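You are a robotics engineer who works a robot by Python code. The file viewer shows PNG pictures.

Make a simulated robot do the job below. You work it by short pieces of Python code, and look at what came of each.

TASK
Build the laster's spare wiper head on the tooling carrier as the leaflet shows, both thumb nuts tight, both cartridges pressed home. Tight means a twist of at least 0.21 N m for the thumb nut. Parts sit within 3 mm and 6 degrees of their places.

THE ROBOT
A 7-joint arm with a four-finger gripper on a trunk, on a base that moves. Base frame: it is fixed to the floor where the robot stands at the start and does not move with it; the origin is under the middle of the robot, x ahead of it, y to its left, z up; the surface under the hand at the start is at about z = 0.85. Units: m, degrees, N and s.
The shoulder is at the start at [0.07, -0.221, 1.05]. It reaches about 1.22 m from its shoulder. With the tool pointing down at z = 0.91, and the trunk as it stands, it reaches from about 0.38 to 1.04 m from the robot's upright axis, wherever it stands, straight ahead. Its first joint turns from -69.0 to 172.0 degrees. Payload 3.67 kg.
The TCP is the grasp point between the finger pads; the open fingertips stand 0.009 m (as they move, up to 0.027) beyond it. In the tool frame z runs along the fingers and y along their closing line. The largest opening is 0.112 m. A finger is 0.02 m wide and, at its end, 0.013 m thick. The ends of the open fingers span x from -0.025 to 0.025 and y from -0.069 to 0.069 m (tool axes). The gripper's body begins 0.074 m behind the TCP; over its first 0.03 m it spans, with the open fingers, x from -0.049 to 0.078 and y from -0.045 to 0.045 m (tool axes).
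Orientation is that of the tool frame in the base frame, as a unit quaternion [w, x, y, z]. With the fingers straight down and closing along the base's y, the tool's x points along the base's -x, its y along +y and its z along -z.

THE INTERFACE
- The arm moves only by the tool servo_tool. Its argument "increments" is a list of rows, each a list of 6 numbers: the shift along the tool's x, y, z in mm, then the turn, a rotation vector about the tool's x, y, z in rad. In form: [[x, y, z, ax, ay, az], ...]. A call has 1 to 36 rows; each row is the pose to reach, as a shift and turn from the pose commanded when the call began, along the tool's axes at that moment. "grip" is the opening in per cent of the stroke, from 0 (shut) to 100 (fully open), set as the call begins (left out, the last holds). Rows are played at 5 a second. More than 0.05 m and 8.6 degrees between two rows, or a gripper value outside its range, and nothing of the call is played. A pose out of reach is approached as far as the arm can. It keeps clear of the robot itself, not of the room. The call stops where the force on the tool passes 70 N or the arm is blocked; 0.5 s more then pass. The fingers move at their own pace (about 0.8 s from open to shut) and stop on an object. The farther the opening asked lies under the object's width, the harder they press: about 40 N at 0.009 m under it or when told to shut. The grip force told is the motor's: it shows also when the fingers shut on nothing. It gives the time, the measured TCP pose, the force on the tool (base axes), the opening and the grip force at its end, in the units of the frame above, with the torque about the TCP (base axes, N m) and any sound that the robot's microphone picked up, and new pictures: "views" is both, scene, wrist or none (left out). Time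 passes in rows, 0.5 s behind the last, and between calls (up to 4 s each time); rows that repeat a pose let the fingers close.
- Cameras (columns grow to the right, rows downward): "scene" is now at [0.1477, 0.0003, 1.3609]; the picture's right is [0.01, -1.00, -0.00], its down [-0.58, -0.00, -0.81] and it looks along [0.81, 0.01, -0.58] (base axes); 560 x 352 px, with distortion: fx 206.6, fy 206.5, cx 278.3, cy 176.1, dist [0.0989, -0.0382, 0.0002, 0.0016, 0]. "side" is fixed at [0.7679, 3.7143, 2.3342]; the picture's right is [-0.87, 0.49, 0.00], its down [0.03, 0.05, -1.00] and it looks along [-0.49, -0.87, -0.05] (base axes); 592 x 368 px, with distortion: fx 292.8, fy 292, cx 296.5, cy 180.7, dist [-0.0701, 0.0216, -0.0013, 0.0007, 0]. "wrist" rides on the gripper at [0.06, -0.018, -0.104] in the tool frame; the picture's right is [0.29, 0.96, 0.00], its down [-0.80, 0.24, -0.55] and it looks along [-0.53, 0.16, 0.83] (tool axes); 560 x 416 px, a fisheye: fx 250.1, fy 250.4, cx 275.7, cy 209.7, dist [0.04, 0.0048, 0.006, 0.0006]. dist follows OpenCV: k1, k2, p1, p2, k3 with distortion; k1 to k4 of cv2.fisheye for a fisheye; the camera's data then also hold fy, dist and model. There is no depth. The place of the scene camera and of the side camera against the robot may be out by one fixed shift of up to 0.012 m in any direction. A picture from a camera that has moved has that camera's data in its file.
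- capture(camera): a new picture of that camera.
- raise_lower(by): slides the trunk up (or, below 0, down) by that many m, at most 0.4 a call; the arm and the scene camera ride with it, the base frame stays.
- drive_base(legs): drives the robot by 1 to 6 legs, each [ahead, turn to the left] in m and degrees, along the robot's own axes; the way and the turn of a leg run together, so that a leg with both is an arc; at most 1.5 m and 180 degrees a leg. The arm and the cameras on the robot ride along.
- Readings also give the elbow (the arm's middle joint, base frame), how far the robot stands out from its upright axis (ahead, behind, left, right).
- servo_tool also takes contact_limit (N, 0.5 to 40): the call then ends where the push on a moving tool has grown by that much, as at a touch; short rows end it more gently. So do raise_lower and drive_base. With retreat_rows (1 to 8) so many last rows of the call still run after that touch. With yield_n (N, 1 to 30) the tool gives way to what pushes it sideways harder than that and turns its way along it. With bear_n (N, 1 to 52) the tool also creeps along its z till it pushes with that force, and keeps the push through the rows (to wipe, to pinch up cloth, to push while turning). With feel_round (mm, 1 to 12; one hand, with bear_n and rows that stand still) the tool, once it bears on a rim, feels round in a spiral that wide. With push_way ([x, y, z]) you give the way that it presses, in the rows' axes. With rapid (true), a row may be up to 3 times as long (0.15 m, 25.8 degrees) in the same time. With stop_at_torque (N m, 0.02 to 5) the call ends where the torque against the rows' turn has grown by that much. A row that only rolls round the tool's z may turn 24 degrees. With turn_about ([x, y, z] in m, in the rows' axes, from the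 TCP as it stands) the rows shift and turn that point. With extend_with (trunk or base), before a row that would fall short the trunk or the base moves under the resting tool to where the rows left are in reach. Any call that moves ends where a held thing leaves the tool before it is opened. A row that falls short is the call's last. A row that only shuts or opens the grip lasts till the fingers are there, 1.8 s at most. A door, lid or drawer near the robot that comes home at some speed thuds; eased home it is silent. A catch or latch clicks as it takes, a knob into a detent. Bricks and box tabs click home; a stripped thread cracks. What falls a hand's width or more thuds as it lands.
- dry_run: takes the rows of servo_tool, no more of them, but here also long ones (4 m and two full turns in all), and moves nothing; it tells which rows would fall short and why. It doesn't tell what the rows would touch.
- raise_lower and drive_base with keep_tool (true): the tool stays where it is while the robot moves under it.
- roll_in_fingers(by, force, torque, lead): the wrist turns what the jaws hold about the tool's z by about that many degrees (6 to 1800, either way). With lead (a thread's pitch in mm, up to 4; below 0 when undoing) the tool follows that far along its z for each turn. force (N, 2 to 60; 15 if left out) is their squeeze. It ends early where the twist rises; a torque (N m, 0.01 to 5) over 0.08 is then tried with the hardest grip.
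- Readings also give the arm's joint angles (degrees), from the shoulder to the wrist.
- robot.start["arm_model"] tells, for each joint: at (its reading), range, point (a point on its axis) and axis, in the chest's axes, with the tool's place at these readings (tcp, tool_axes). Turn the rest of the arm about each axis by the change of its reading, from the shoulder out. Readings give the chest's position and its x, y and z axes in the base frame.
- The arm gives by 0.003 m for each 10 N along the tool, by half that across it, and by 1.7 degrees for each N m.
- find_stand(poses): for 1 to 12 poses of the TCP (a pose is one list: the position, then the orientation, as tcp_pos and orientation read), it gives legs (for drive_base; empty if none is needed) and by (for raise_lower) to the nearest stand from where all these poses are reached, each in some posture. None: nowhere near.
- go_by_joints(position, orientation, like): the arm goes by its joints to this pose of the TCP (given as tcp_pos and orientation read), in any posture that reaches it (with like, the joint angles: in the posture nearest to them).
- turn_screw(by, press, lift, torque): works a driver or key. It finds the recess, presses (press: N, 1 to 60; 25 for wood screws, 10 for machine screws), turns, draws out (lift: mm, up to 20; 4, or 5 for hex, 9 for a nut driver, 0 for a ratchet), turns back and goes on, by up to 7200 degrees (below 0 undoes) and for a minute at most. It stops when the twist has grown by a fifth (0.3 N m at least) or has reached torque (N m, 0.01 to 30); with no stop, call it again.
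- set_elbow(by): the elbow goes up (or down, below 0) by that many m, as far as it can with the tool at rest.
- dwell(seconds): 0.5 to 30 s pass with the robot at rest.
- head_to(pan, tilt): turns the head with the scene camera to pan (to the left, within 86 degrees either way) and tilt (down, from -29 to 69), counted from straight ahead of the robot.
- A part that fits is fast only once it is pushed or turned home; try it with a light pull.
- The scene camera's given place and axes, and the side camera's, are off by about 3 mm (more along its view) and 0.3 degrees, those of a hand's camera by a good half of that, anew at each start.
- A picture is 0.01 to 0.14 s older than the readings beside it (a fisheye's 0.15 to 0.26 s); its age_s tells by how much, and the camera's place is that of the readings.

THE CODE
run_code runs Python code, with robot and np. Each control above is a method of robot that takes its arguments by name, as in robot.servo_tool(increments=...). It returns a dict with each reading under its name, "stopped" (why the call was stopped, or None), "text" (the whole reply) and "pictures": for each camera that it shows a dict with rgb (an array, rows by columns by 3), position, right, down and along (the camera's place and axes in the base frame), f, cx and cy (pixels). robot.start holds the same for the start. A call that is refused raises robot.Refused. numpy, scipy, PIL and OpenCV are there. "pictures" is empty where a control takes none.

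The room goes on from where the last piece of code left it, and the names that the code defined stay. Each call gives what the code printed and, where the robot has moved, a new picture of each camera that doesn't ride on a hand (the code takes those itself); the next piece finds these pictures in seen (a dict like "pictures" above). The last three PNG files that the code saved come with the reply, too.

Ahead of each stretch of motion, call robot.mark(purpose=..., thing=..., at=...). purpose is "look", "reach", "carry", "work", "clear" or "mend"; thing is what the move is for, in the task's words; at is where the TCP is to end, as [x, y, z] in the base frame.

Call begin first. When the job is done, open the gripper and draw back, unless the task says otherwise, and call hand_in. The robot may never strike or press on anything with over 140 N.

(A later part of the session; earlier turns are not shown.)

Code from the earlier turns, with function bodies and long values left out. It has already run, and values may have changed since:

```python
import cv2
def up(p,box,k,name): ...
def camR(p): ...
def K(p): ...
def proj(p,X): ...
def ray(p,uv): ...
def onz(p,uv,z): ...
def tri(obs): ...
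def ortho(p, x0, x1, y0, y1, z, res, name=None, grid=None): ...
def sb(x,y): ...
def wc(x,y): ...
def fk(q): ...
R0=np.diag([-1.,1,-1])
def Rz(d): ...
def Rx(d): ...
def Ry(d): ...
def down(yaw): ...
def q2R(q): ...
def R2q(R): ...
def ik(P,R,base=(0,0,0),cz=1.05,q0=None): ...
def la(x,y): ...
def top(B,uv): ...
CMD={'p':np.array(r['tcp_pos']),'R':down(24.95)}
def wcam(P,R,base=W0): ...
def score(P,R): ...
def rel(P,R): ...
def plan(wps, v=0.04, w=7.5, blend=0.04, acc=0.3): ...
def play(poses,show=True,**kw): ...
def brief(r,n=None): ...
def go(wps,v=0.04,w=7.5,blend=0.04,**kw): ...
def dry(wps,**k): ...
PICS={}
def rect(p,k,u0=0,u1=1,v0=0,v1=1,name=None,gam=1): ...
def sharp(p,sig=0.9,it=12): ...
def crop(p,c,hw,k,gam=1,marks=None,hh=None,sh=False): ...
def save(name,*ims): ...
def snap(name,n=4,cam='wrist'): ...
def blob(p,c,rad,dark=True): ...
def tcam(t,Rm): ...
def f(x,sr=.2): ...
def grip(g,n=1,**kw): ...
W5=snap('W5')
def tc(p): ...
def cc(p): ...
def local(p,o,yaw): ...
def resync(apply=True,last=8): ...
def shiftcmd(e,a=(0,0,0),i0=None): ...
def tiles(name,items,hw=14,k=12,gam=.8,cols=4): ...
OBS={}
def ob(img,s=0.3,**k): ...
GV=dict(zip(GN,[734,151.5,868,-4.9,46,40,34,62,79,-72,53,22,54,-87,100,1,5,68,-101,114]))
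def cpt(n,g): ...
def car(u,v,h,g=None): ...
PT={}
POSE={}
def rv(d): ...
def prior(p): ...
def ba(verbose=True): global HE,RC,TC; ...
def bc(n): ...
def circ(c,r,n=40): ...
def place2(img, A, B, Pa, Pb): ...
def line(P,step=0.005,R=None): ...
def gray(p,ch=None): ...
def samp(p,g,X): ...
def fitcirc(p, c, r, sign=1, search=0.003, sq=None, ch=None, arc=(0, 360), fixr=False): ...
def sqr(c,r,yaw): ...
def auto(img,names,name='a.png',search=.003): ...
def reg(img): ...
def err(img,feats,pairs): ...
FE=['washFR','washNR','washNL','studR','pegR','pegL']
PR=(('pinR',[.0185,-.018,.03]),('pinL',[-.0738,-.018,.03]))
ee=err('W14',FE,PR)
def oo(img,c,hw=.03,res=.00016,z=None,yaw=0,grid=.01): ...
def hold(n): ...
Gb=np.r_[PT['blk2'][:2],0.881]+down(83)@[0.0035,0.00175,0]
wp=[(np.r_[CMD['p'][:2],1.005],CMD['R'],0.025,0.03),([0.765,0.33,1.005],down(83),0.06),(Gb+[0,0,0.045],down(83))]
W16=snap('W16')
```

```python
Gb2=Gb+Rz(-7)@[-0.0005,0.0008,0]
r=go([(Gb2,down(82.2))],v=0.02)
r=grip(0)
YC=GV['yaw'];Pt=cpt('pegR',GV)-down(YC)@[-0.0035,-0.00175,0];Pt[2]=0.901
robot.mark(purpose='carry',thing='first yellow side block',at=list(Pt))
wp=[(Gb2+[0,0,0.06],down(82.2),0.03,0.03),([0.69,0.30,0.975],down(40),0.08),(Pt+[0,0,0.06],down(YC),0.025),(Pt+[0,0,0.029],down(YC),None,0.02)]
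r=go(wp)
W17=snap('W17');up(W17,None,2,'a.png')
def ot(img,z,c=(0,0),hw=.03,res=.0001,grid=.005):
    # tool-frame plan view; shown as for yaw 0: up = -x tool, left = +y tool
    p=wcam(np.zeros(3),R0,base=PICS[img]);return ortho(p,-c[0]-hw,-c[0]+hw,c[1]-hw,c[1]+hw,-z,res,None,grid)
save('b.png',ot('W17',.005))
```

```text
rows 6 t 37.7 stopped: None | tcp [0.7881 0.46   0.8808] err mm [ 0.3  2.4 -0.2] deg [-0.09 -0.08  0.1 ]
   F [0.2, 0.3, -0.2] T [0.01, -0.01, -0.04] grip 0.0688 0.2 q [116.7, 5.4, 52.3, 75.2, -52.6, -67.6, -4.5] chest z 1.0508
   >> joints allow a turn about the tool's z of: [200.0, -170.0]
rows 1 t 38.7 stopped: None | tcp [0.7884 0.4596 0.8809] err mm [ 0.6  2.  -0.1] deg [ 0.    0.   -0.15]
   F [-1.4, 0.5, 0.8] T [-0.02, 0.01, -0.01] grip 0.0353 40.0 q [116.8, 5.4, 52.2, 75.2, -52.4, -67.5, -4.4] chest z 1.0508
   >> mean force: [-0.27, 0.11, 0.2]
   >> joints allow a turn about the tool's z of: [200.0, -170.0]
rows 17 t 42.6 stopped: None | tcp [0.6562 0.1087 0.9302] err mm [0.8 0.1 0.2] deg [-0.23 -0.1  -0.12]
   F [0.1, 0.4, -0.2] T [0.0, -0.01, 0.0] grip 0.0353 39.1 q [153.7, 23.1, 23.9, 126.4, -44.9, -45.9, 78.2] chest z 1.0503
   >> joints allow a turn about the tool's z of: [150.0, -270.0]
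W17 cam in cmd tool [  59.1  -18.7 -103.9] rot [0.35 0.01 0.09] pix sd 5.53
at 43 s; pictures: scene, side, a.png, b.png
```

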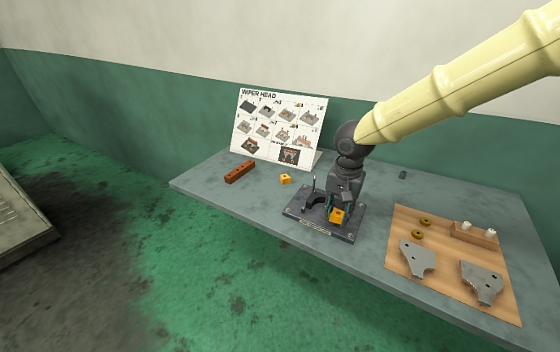

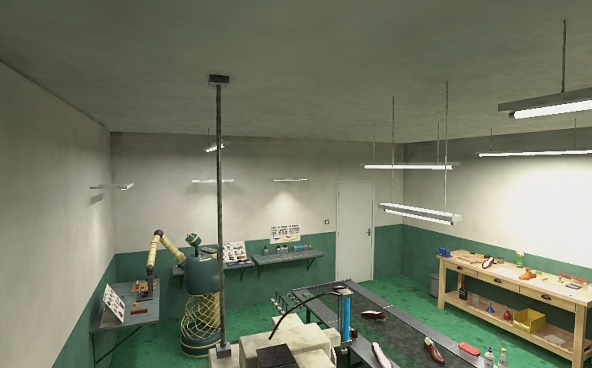

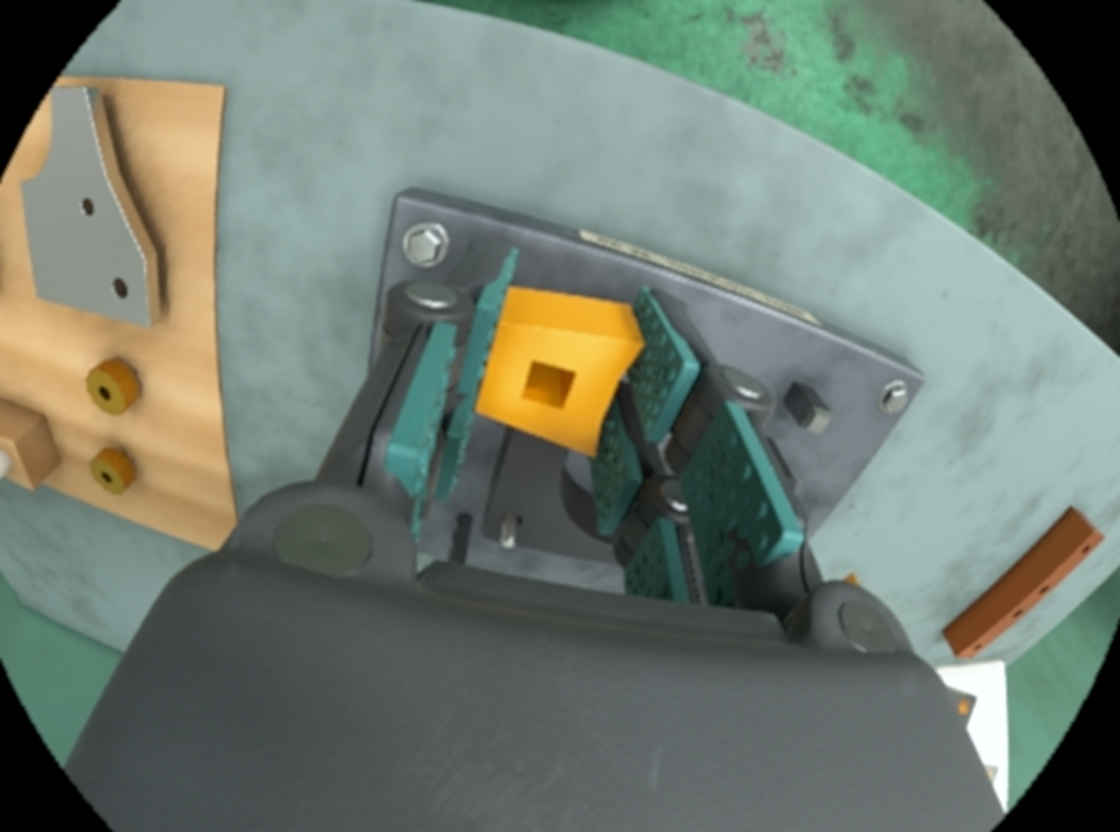

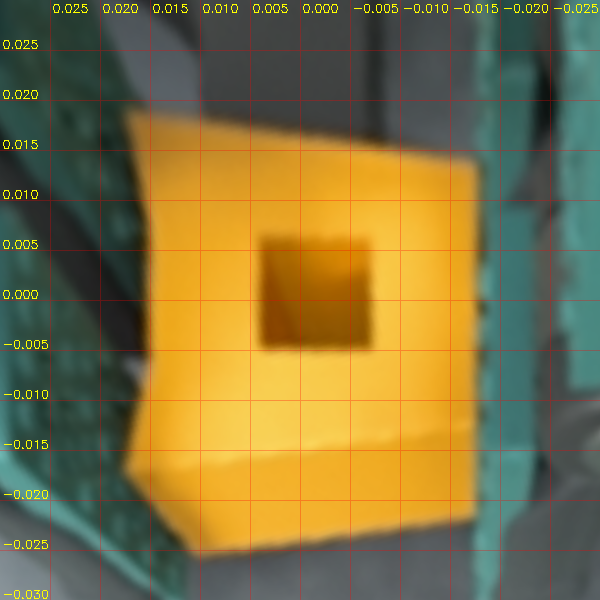

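```python
auto('W17',['washNR','washNL','pegL','hexNR'],'a.png');P_,R_=reg('W17')
def inhand(img,c,r,sign=-1,sq=None,ch=None,search=.003):
    p=wcam(np.zeros(3),R0,base=PICS[img]);cc_,r_,res,con=fitcirc(p,R0@np.array(c,float),r,sign,search,sq,ch)
    print('  in hand',np.round(R0@cc_*1000,2),'r',round(r_*1000,2),'res',round(res,2),'con',round(con));return R0@cc_
hb=inhand('W17',[-.0007,-.0015,.005],.0055,sq=0)
print((R_.T@(cpt('pegR',GV)-P_)-hb)*1000)
p=bc('W17')
tiles('b.png',[(p,proj(p,cpt(n,GV)),[circ(cpt(n,GV),rr)]) for n,rr in(('pinR',.0025),('studbR',.003),('corNR',.0005),('corNL',.0005))])
for z in(.003,.005,.007): print(z,onz(tc(W17),(321.8,171.5),z),onz(tc(W17),(297,228),z),onz(tc(W17),(238,205),z))
for z in(.029,.031,.033): print(z,onz(tc(W17),(315,151.5),z))
```

```text
washNR [1.58 0.19] r 7.7 res 0.19 con 31 
  washNL [1.37 0.62] r 8.27 res 0.38 con 15 
  pegL [2.41 0.99] r 3.64 res 0.08 con 13 
  hexNR [0.6  1.01] r 4.66 res 0.42 con 36 LEFT OUT
W17 n 3 vs cmd [-0.74 -0.42 -0.51] [-0.2  -0.05 -0.03] max res 2.6
  in hand [-0.7  -1.49  5.  ] r 5.6 res 0.08 con 44
[-3.4644  0.3604 34.1728]
0.003 [0.018  0.0168 0.003 ] [-0.0173  0.0167  0.003 ] [-0.012  -0.0172  0.003 ]
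0.005 [0.0172 0.0175 0.005 ] [-0.0188  0.0174  0.005 ] [-0.0134 -0.0172  0.005 ]
0.007 [0.0164 0.0181 0.007 ] [-0.0202  0.018   0.007 ] [-0.0147 -0.0171  0.007 ]
0.029 [0.0185 0.017  0.029 ]
0.031 [0.0178 0.0176 0.031 ]
0.033 [0.0172 0.0181 0.033 ]
at 43 s; pictures: a.png, b.png
```

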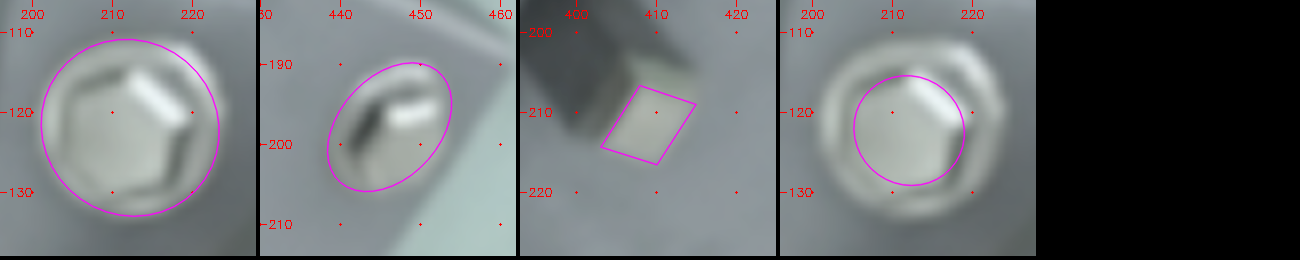

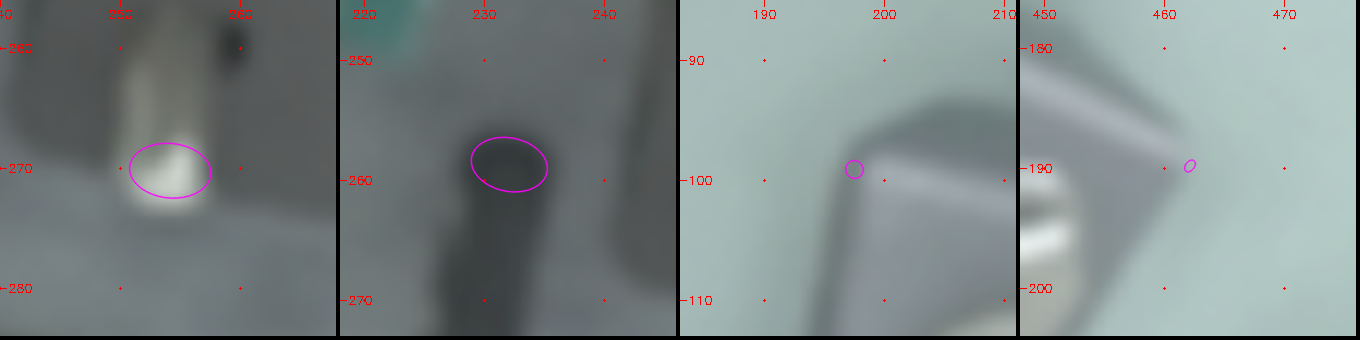

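```python
r=play([(CMD['p']+CMD['R']@[-0.0036,0.0003,0.003],CMD['R'])])
ee=err('W18',['washNR','washNL','pegL'],[('pegR',hb)])
if np.abs(ee[:,:2]).max()<0.0013:
    P1=CMD['p']+CMD['R']@np.r_[ee[0,:2]*.8,0.002]
    ps=[(P1,CMD['R'])]+[(np.r_[P1[:2],z],CMD['R']) for z in np.arange(P1[2]-.005,0.893,-.005)]
    r=play(ps,contact_limit=6)
W19=snap('W19');up(W19,None,2,'a.png')
```

```text
rows 1 t 43.3 stopped: None | tcp [0.6582 0.1085 0.9271] err mm [-0.8 -0.1  0.1] deg [-0.23 -0.1  -0.12]
   F [-0.6, 0.5, -0.9] T [0.0, -0.05, -0.01] grip 0.0353 40.0 q [153.3, 23.2, 23.6, 126.1, -45.1, -45.6, 77.9] chest z 1.0503
   >> joints allow a turn about the tool's z of: [150.0, -270.0]
W18 cam in cmd tool [  59.3  -19.8 -104.4] rot [0.27 0.07 0.11] pix sd 3.47
  washNR [0.94 0.35] r 7.73 res 0.19 con 31 
  washNL [1.09 1.58] r 8.53 res 0.23 con 14 
  pegL [1.82 1.89] r 3.69 res 0.06 con 17 
W18 n 3 vs cmd [-0.63 -1.14 -0.93] [-0.19 -0.03 -0.02] max res 2.1
target minus hole, tool mm [[ 0.29  0.74 30.75]]
rows 7 t 45.2 stopped: stopped in row 7: the force on the tool changed by as much as was asked; the commanded pose now lies on the row's line, as far along as the tool got | tcp [0.6592 0.1084 0.8997] err mm [ 0.4 -0.8 -0. ] deg [-0.23 -0.1  -0.12]
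   F [-0.5, 0.1, 1.3] T [0.0, 0.01, -0.01] grip 0.0353 39.8 q [151.3, 21.6, 22.4, 126.5, -46.2, -42.4, 78.7] chest z 1.0492
   >> joints allow a turn about the tool's z of: [160.0, -270.0]
   >> stopped in row 7: the force on the tool changed by as much as was asked; the commanded pose now lies on the row's line, as far along as the tool got
W19 cam in cmd tool [  59.7  -18.9 -105.6] rot [ 0.29 -0.04  0.15] pix sd 5.36
at 45 s; pictures: scene, side, a.png
```

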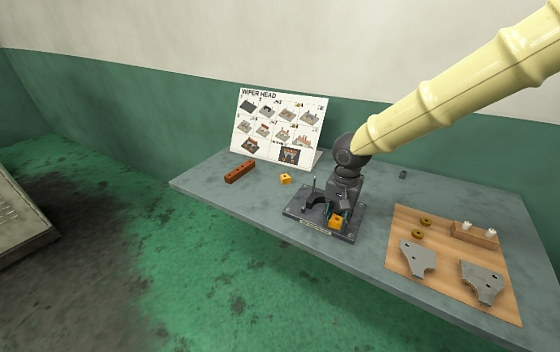

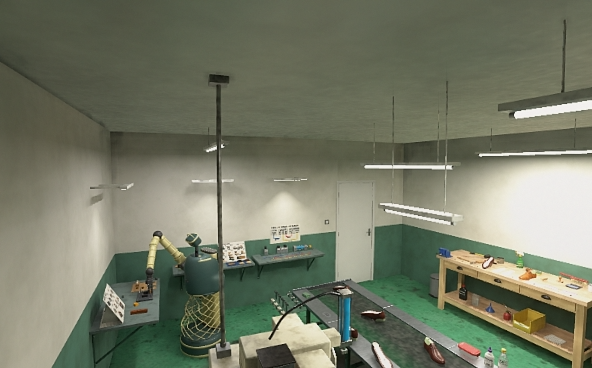

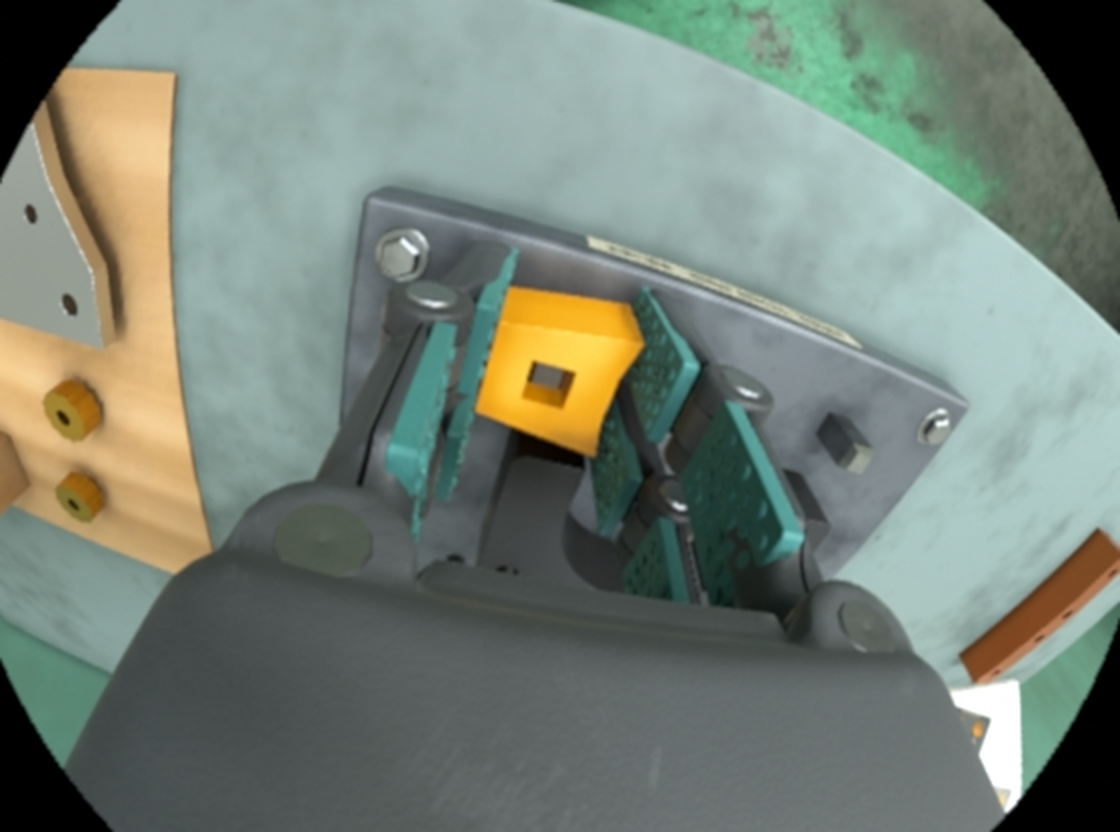

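```python
auto('W19',['washNR','pegL'],None);P_,R_=reg('W19');print((R_.T@(cpt('pegR',GV)-P_)-hb)*1000)
robot.mark(purpose='clear',thing='first yellow side block',at=list(CMD['p']+[0,0,0.06]))
r=grip(50)
Gb=np.r_[PT['blk1'][:2],0.881]+down(-43)@[0.003,-0.0015,0]
robot.mark(purpose='reach',thing='second yellow side block',at=list(Gb))
wp=[(np.r_[CMD['p'][:2],0.965],CMD['R'],0.025,0.03),([0.72,0.28,0.995],down(-25),0.06),(Gb+[0,0,0.045],down(-43))]
ps=plan(wp)
def clear_studs(ps):
    m=9
    for P,R in ps:
        for n in('studL','studR'):
            d=R.T@(cpt(n,GV)-P);m=min(m,np.linalg.norm(np.clip([abs(d[0])-.027,abs(d[1])-.05,d[2]-.033],0,None)))
    return m
print(clear_studs(ps));assert clear_studs(ps)>.015
r=play(ps)
W20=snap('W20');up(W20,None,2,'a.png');save('b.png',ot('W20',.05))
```

```text
washNR [0.25 0.22] r 7.49 res 0.15 con 25 
  pegL [1.11 0.82] r 3.61 res 0.12 con 13 
W19 n 2 vs cmd [ 0.03 -0.78  0.11] [-0.21 -0.08  0.04] max res 1.2
[ 0.6743 -0.3416  4.4838]
rows 1 t 45.9 stopped: None | tcp [0.6594 0.1101 0.9007] err mm [0.6 0.9 1. ] deg [-0.46  0.02 -0.12]
   F [-0.1, 0.3, -0.1] T [-0.05, 0.0, 0.01] grip 0.056 0.1 q [151.3, 21.5, 22.5, 126.5, -46.1, -42.4, 78.7] chest z 1.0492
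   >> mean force: [0.26, 0.06, 0.05]
   >> joints allow a turn about the tool's z of: [160.0, -270.0]
0.03993690108294205
rows 13 t 49.0 stopped: None | tcp [0.8132 0.3429 0.9298] err mm [-0.1  0.4  3.8] deg [-0.21  0.08 -0.07]
   F [1.0, 0.5, 0.4] T [-0.03, 0.01, -0.01] grip 0.056 0.0 q [135.1, 2.5, 26.9, 86.2, -25.0, -55.5, 100.8] chest z 1.0504
   >> joints allow a turn about the tool's z of: [90.0, -300.0]
W20 cam in cmd tool [  59.4  -17.5 -107.6] rot [ 0.07  0.13 -0.  ] pix sd 2.74
at 49 s; pictures: scene, side, a.png, b.png
```

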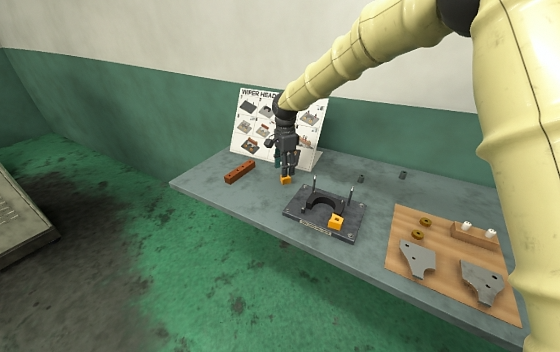

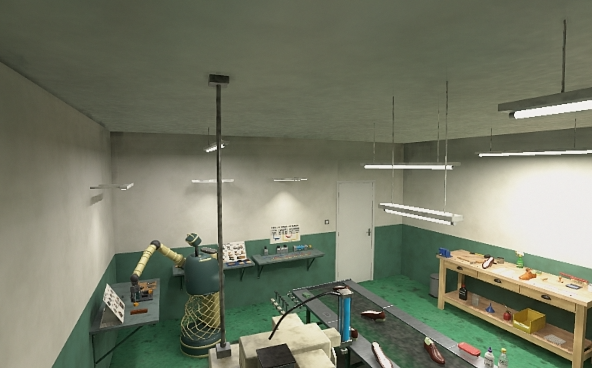

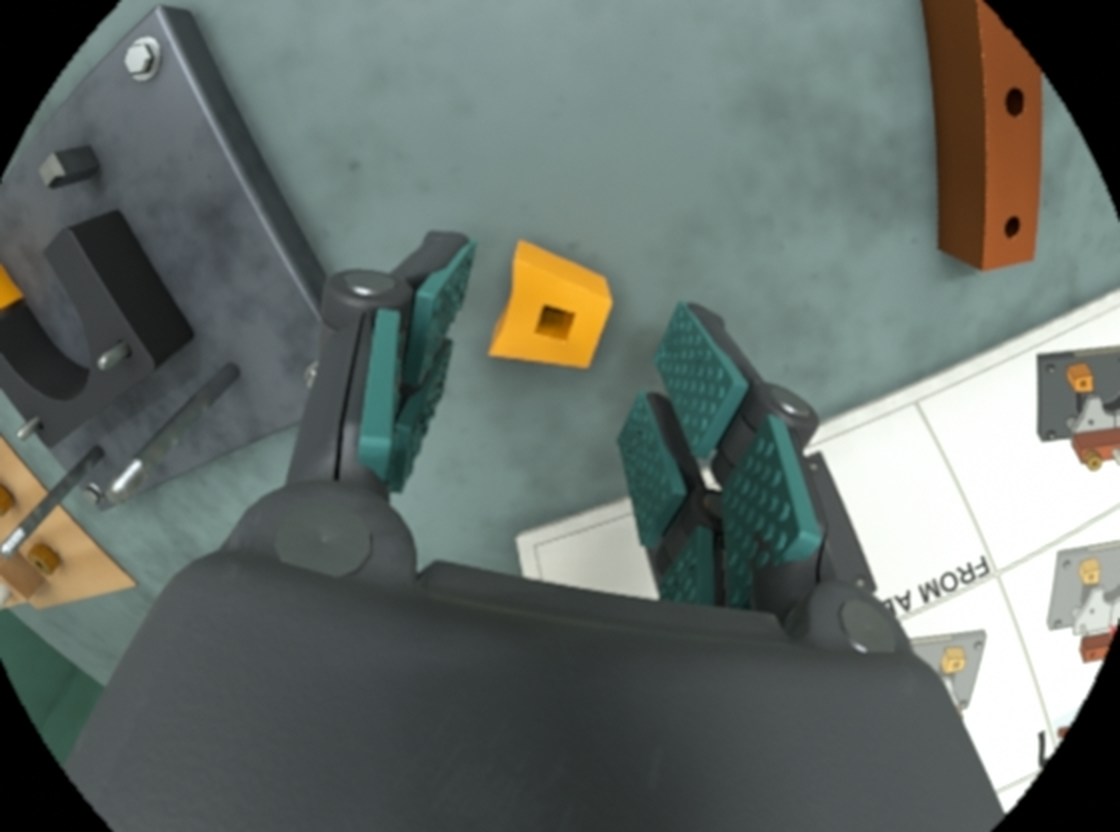

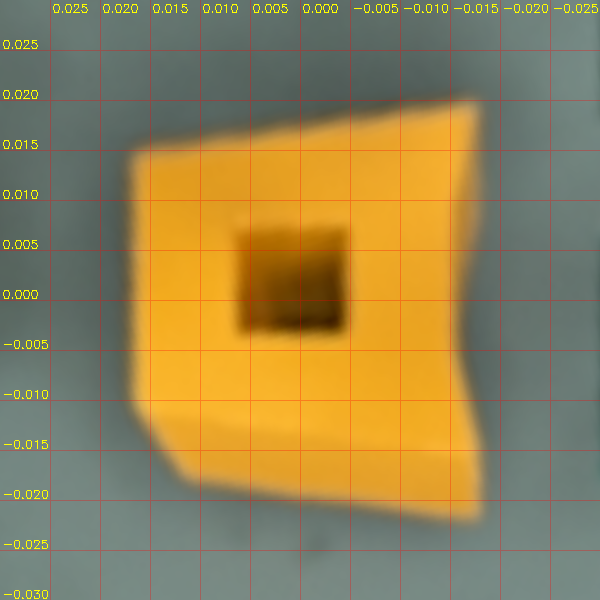

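```python
auto('W20',['washNL','pegL'],None)
c,*_=fitcirc(cc(W20),PT['blk1'],.0055,-1,.003,-43);ob('W20',blk1=proj(cc(W20),c));P_,R_=reg('W20');print(R_.T@(PT['blk1']-P_))
resync(False)
shiftcmd(np.array([0,0,.0012]),np.radians([-.15,0,0]))
r=go([(Gb+down(-43)@[0,-0.0003,0],down(-42.7))],v=0.02)
r=grip(0)
Pt=cpt('pegL',GV)-down(YC)@[-0.003,0.0015,0];Pt[2]=0.901
robot.mark(purpose='carry',thing='second yellow side block',at=list(Pt))
wp=[(Gb+[0,0,0.065],down(-42.7),0.03,0.03),([0.70,0.31,0.97],down(-15),0.06),(Pt+[0,0,0.06],down(YC),0.025),(Pt+[0,0,0.027],down(YC),None,0.02)]
ps=plan(wp);print(clear_studs(ps));assert clear_studs(ps)>.015
r=play(ps)
W21=snap('W21');up(W21,None,2,'a.png');save('b.png',ot('W21',.005))
hb=inhand('W21',[-.003,.0015,.005],.0055,sq=0)
auto('W21',['washNR','washNL'],'c.png');P_,R_=reg('W21');print((R_.T@(cpt('pegL',GV)-P_)-hb)*1000)
```

```text
washNL [0.36 0.32] r 7.77 res 0.24 con 50 
  pegL [1.   3.82] r 4.05 res 0.21 con 32 
W20 n 3 vs cmd [0.25 0.32 3.03] [-0.14  0.12  0.12] max res 6.1
[-0.003   0.0013  0.053 ]
resync n 4 mm [ 0.53 -0.11  2.15] sd [0.51 0.48 1.54] deg [-0.17 -0.03 -0.05]
rows 6 t 50.6 stopped: None | tcp [0.8165 0.3434 0.8811] err mm [3.4 1.1 0.1] deg [-0.21  0.08 -0.37]
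   F [-0.9, 1.0, 0.2] T [0.0, 0.0, -0.02] grip 0.056 0.1 q [132.2, 1.3, 25.4, 86.6, -25.1, -51.6, 100.8] chest z 1.0504
   >> joints allow a turn about the tool's z of: [90.0, -300.0]
rows 1 t 51.4 stopped: None | tcp [0.8163 0.343  0.8812] err mm [3.2 0.7 0.2] deg [-0.15 -0.06 -0.22]
   F [0.4, -0.3, 1.3] T [-0.07, 0.0, -0.01] grip 0.0352 39.8 q [132.3, 1.3, 25.3, 86.7, -25.1, -51.5, 100.8] chest z 1.0504
   >> mean force: [-0.3, 0.03, 0.31]
   >> joints allow a turn about the tool's z of: [90.0, -300.0]
0.0598414343852452
rows 12 t 54.3 stopped: None | tcp [0.6631 0.2134 0.9271] err mm [-1.5  1.9 -0.9] deg [ 0.11 -0.12 -0.01]
   F [0.7, 1.0, -0.2] T [0.01, -0.03, 0.0] grip 0.0352 39.7 q [147.4, 14.5, 30.5, 117.3, -39.2, -46.1, 79.5] chest z 1.0503
   >> joints allow a turn about the tool's z of: [140.0, -270.0]
W21 cam in cmd tool [  61.4  -16.3 -103.4] rot [-0.18  0.08  0.11] pix sd 3.24
  in hand [-2.25  1.22  5.  ] r 5.56 res 0.09 con 40
  washNR [-0.49  1.73] r 7.27 res 0.27 con 19 
  washNL [-0.53 -1.48] r 8.29 res 0.39 con 19 
W21 n 2 vs cmd [-0.88  1.93  1.66] [ 0.09 -0.04  0.  ] max res 1.1
[-1.7684 -1.6386 34.3345]
at 54 s; pictures: scene, side, a.png, b.png, c.png
```

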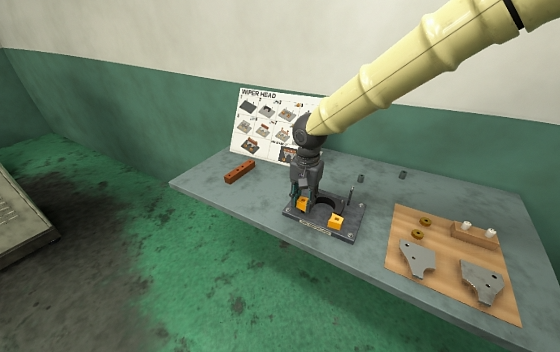

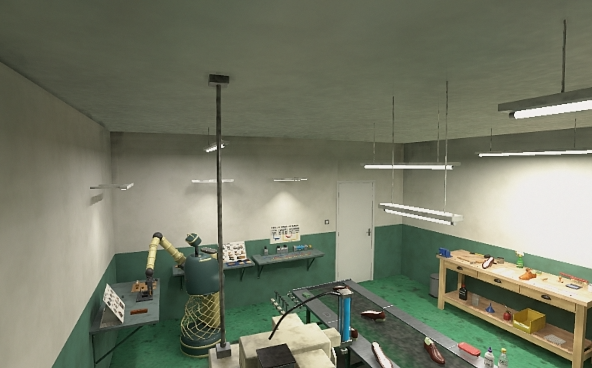

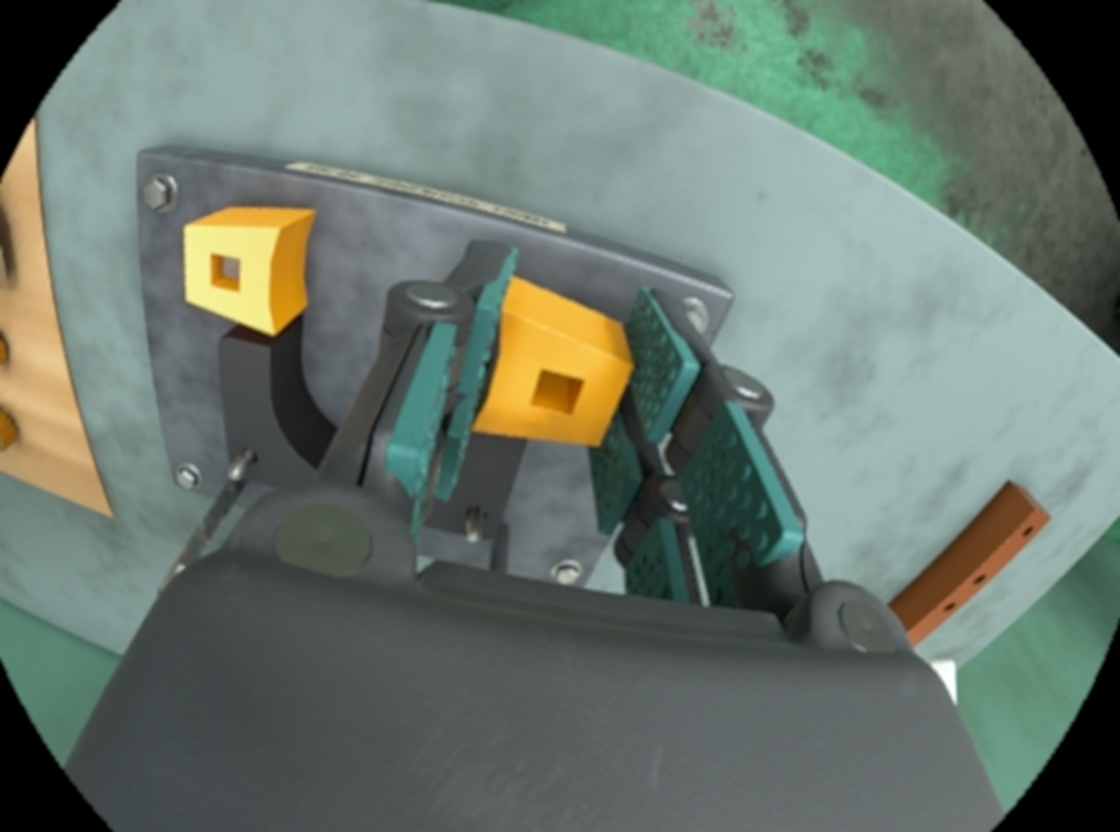

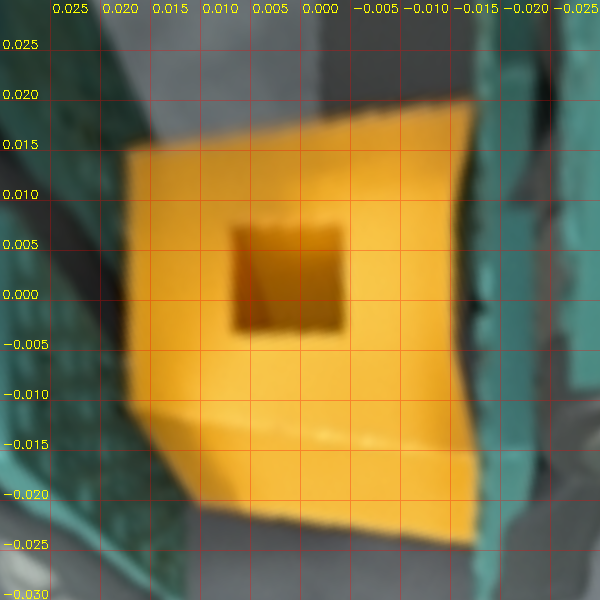

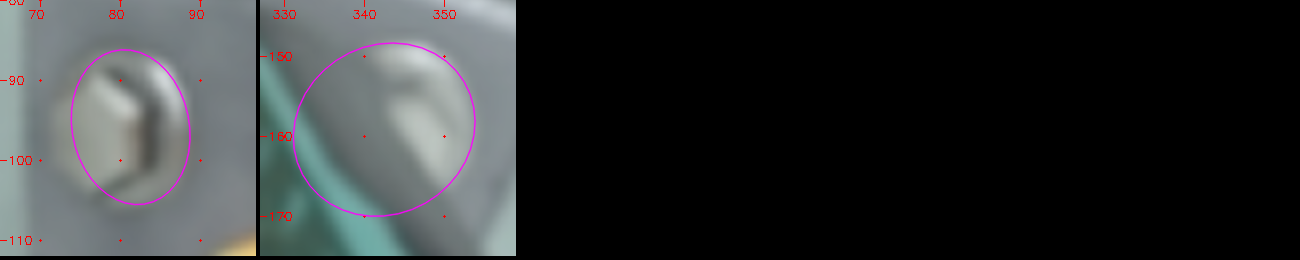

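```python
OBS.pop(('W21','washNL'));OBS.pop(('W20','pegL'));reg('W20')
def show(img,ns,name='b.png',**k):
    p=bc(img);RR={'pin':.0025,'studb':.003,'stud':.0031,'cor':.0004,'wash':.0077,'hex':.0048,'peg':.0037}
    it=[]
    for n in ns:
        X=PT[n] if n in PT else cpt(n,GV);rr=[v for a,v in RR.items() if n.startswith(a)]+[.004]
        it.append((p,proj(p,X),[circ(X,rr[0])]));print(n,np.round(proj(p,X),2))
    tiles(name,it,**k)
show('W21',['pinL','studbL','washFL','hexFL','washFR','hexFR','hexNR','corNL'])
```

```text
W20 n 2 vs cmd [0.18 0.32 1.51] [0.03 0.05 0.05] max res 0.5
pinL [236.57 266.09]
studbL [251.19 262.81]
washFL [283.04 284.37]
hexFL [283.13 287.47]
washFR [ 95.1  236.92]
hexFR [ 93.12 239.46]
hexNR [77.47 97.08]
corNL [365.38 148.64]
at 54 s; pictures: b.png
```

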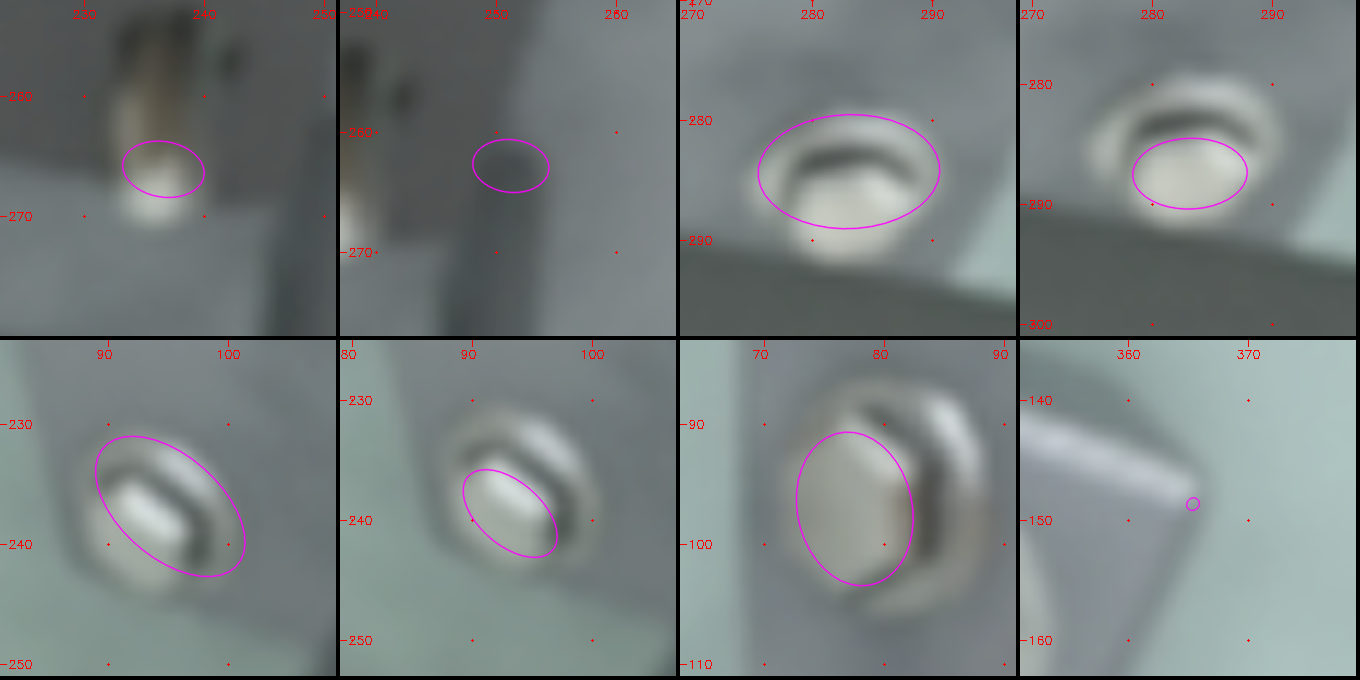

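```python
ob('W21',.35,washFL=(282.6,284.4),studbL=(250.7,262.8),washFR=(94.7,236.7),hexNR=(77.0,97.3),hexFL=(282.8,287.9));ob('W21',.6,corNL=(365.8,148.3));P_,R_=reg('W21')
e=R_.T@(cpt('pegL',GV)-P_)-hb;print(e*1000)
def track(a,b,hw=9):
    # carry the features of picture a over to the nearby picture b
    pa=bc(a);pb=wcam(*prior(PICS[b])[:2],base=PICS[b]);ga=gray(pa);gb=gray(pb)
    for (i,n),(uv,s) in list(OBS.items()):
        if i!=a: continue
        X=PT[n] if n in PT else cpt(n,GV)
        if X is None: continue
        X=onz(pa,uv,X[2]);px=np.linalg.norm(X-pa['position'])/pa['f']/4
        def patch(p,g,m):
            t=np.arange(-m,m+1)*px;U,V=np.meshgrid(t,t,indexing='ij');return samp(p,g,X+np.stack([U,V,0*U],-1))
        m=hw*4;sr=int(.003/px);cc_=cv2.matchTemplate(patch(pb,gb,m+sr),patch(pa,ga,m),cv2.TM_CCOEFF_NORMED)
        k=np.unravel_index(cc_.argmax(),cc_.shape)
        if cc_.max()>.88 and 0<min(k) and max(k)<2*sr: OBS[(b,n)]=(proj(pb,X+[(k[0]-sr)*px,(k[1]-sr)*px,0]),s)
        else: print('  lost',n,round(float(cc_.max()),2))
def err2(a,b,pairs):
    snap(b,2);track(a,b);P_,R_=reg(b)
    ee=np.array([R_.T@((cpt(n,GV) if isinstance(n,str) else n)-P_)-h_ for n,h_ in pairs]);print('target minus hole, tool mm',np.round(ee*1000,2));return ee
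def sink(e,z1,lim=6,step=.005,first=.002,**kw):
    P1=CMD['p']+CMD['R']@np.r_[e[:2],first]
    return play([(P1,CMD['R'])]+[(np.r_[P1[:2],z],CMD['R']) for z in np.linspace(P1[2],z1,int(np.ceil((P1[2]-z1)/step))+1)[1:]],contact_limit=lim,**kw)
r=play([(CMD['p']+CMD['R']@np.r_[e[:2],0.003],CMD['R'])])
ee=err2('W21','W22',[('pegL',hb)])
if np.abs(ee[:,:2]).max()<0.0013: r=sink(ee[0]*.8,0.893)
W23=snap('W23');up(W23,None,2,'a.png')
```

```text
W21 n 7 vs cmd [-0.89  2.06  1.36] [ 0.07 -0.06  0.04] max res 1.9
[-1.7762 -1.7538 34.0358]
rows 1 t 54.8 stopped: None | tcp [0.6656 0.2108 0.9234] err mm [-0.6  1.2 -1.6] deg [ 0.11 -0.   -0.01]
   F [-0.9, 0.7, -0.1] T [0.0, -0.03, 0.02] grip 0.0352 39.7 q [147.2, 14.6, 30.1, 117.4, -39.4, -45.8, 79.4] chest z 1.0504
   >> joints allow a turn about the tool's z of: [140.0, -270.0]
W22 cam in cmd tool [  61.8  -17.2 -103.2] rot [-0.23  0.05  0.16] pix sd 1.18
W22 n 7 vs cmd [-2.38  2.38  1.9 ] [ 0.12 -0.03 -0.01] max res 1.6
target minus hole, tool mm [[-1.54 -0.22 31.57]]
W23 cam in cmd tool [  61.8  -17.2 -103.2] rot [-0.23  0.05  0.16] pix sd 1.78
at 55 s; pictures: scene, side, a.png
```

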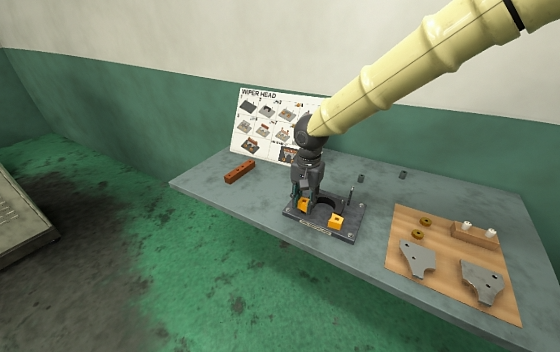

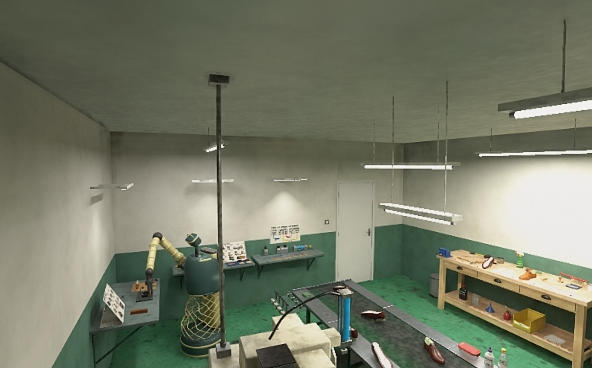

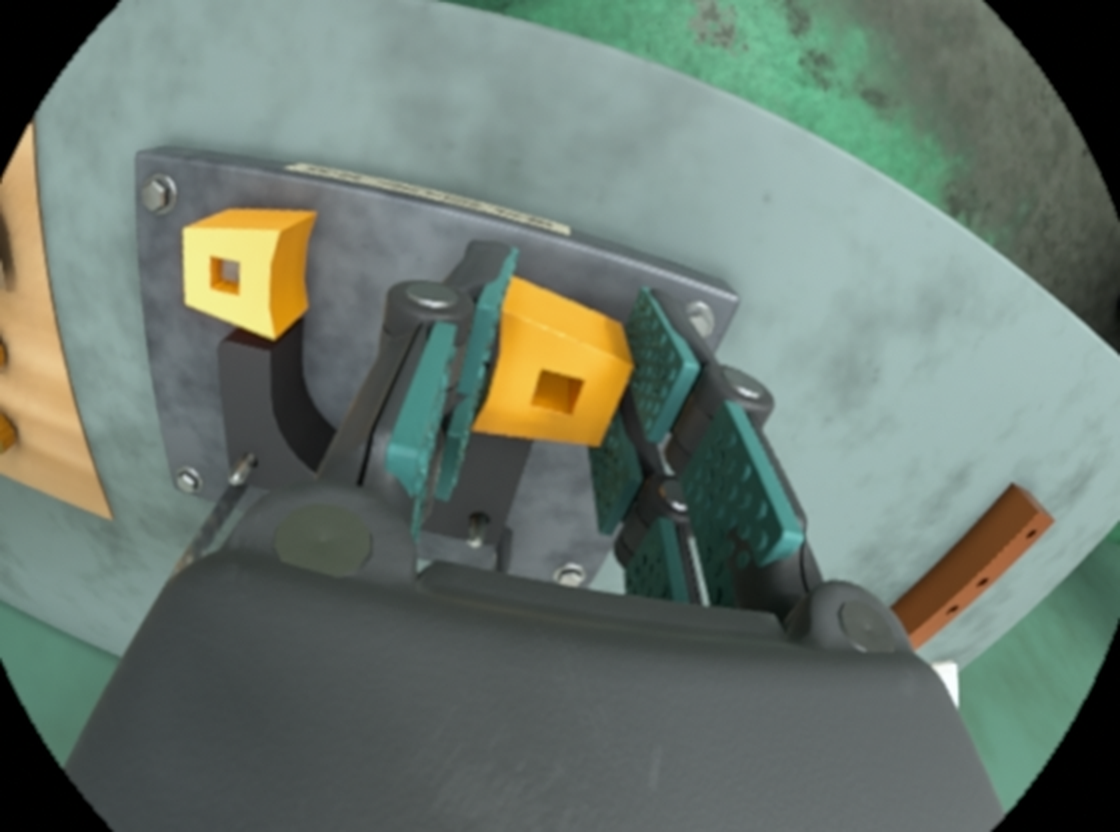

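```python
r=sink(ee[0]*.8,0.893)
W23=snap('W23');up(W23,None,2,'a.png');track('W22','W23');P_,R_=reg('W23');print((R_.T@(cpt('pegL',GV)-P_)-hb)*1000)
for im in('W5','W6','W8'):
    print(fitcirc(bc(im),PT['slA'],.004,-1)[:3],fitcirc(bc(im),PT['slA'],.01,1,ch=[1,0,-.7])[:3])
```

```text
rows 8 t 56.0 stopped: stopped in row 4: the force on the tool changed by as much as was asked; the commanded pose now lies on the row's line, as far along as the tool got | tcp [0.6671 0.212  0.9213] err mm [-0.3  2.6 -0. ] deg [ 0.23 -0.01 -0.01]
   F [-2.3, 2.6, 1.2] T [0.06, 0.08, -0.03] grip 0.0352 40.2 q [147.0, 14.6, 29.8, 117.4, -39.4, -45.5, 79.1] chest z 1.0503
   >> joints allow a turn about the tool's z of: [140.0, -270.0]
   >> stopped in row 4: the force on the tool changed by as much as was asked; the commanded pose now lies on the row's line, as far along as the tool got
W23 cam in cmd tool [  62.   -18.9 -105. ] rot [-0.25  0.06  0.04] pix sd 2.18
  lost washFL 0.76
  lost hexFL 0.84
W23 n 5 vs cmd [-1.22  0.69  0.63] [ 0.14  0.01 -0.03] max res 1.5
[ 0.9731  1.5479 26.6036]
(array([0.945 , 0.0704, 0.8769]), np.float64(0.004134153039598774), 0.04070467169919233) (array([0.945 , 0.0704, 0.8769]), np.float64(0.01106939214473175), 0.07095510744358041)
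(array([0.9449, 0.0704, 0.8769]), np.float64(0.004217416356429082), 0.03712923914622494) (array([0.9449, 0.0705, 0.8769]), np.float64(0.011058321835686542), 0.04222407269538821)
(array([0.9449, 0.0702, 0.8769]), np.float64(0.004275493862622829), 0.040616178836637234) (array([0.9449, 0.0703, 0.8769]), np.float64(0.011061589357998187), 0.07058350699243388)
at 56 s; pictures: scene, side, a.png
```

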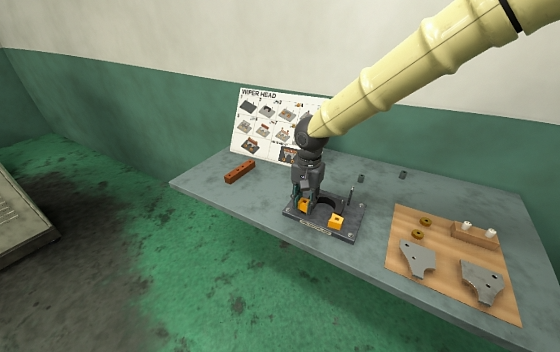

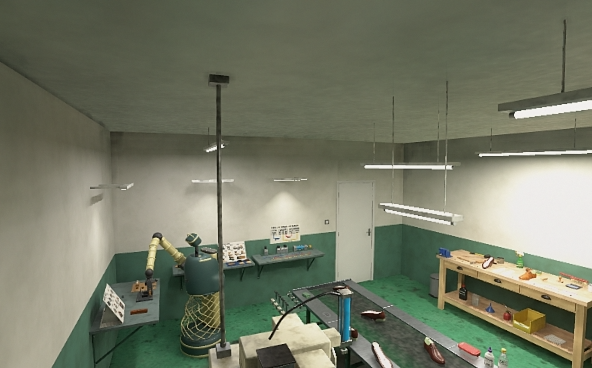

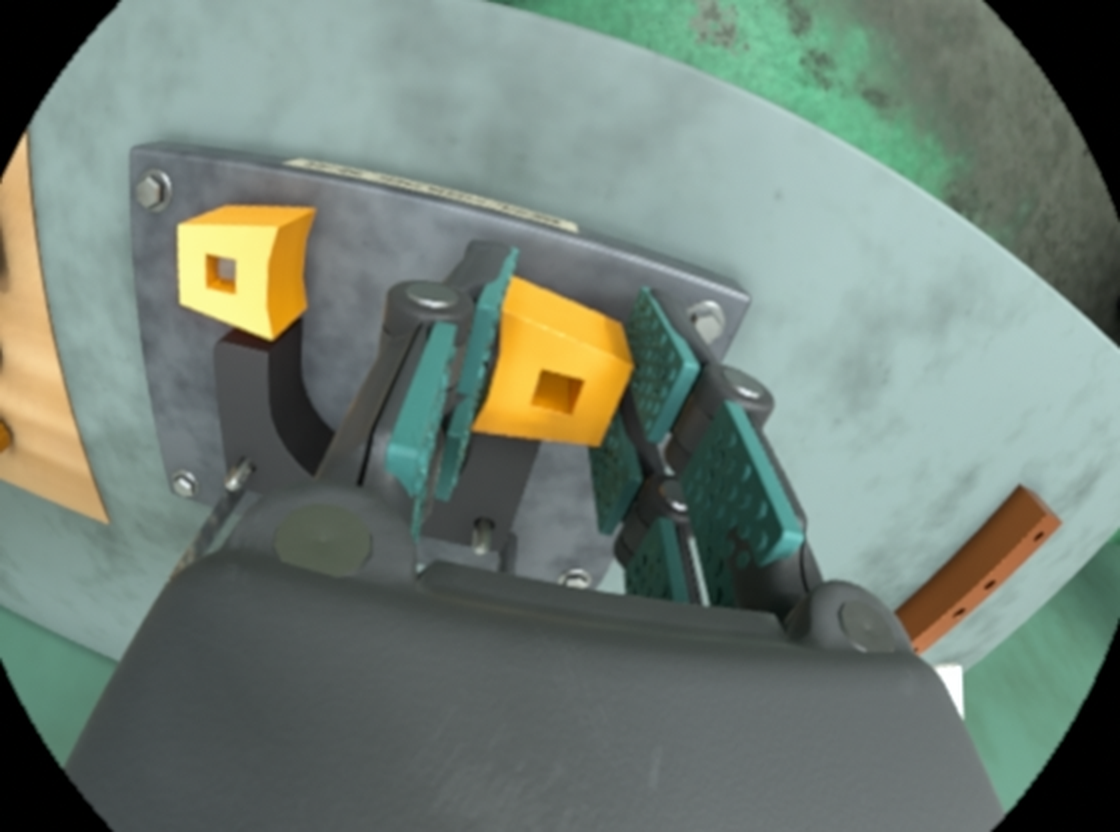

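```python
r=sink(np.array([.0012,.0016]),0.893,first=0)
W24=snap('W24');up(W24,None,2,'a.png')
```

```text
rows 7 t 57.9 stopped: stopped in row 7: the force on the tool changed by as much as was asked; the commanded pose now lies on the row's line, as far along as the tool got | tcp [0.6674 0.2121 0.9024] err mm [ 1.1  1.  -0. ] deg [ 0.11 -0.12 -0.01]
   F [0.5, 0.3, 0.8] T [-0.04, -0.02, -0.01] grip 0.0352 40.4 q [145.9, 13.3, 28.8, 117.8, -39.9, -43.1, 79.6] chest z 1.0503
   >> joints allow a turn about the tool's z of: [140.0, -270.0]
   >> stopped in row 7: the force on the tool changed by as much as was asked; the commanded pose now lies on the row's line, as far along as the tool got
W24 cam in cmd tool [  59.9  -19.1 -102.6] rot [-0.22 -0.04  0.09] pix sd 5.68
at 58 s; pictures: scene, side, a.png
```

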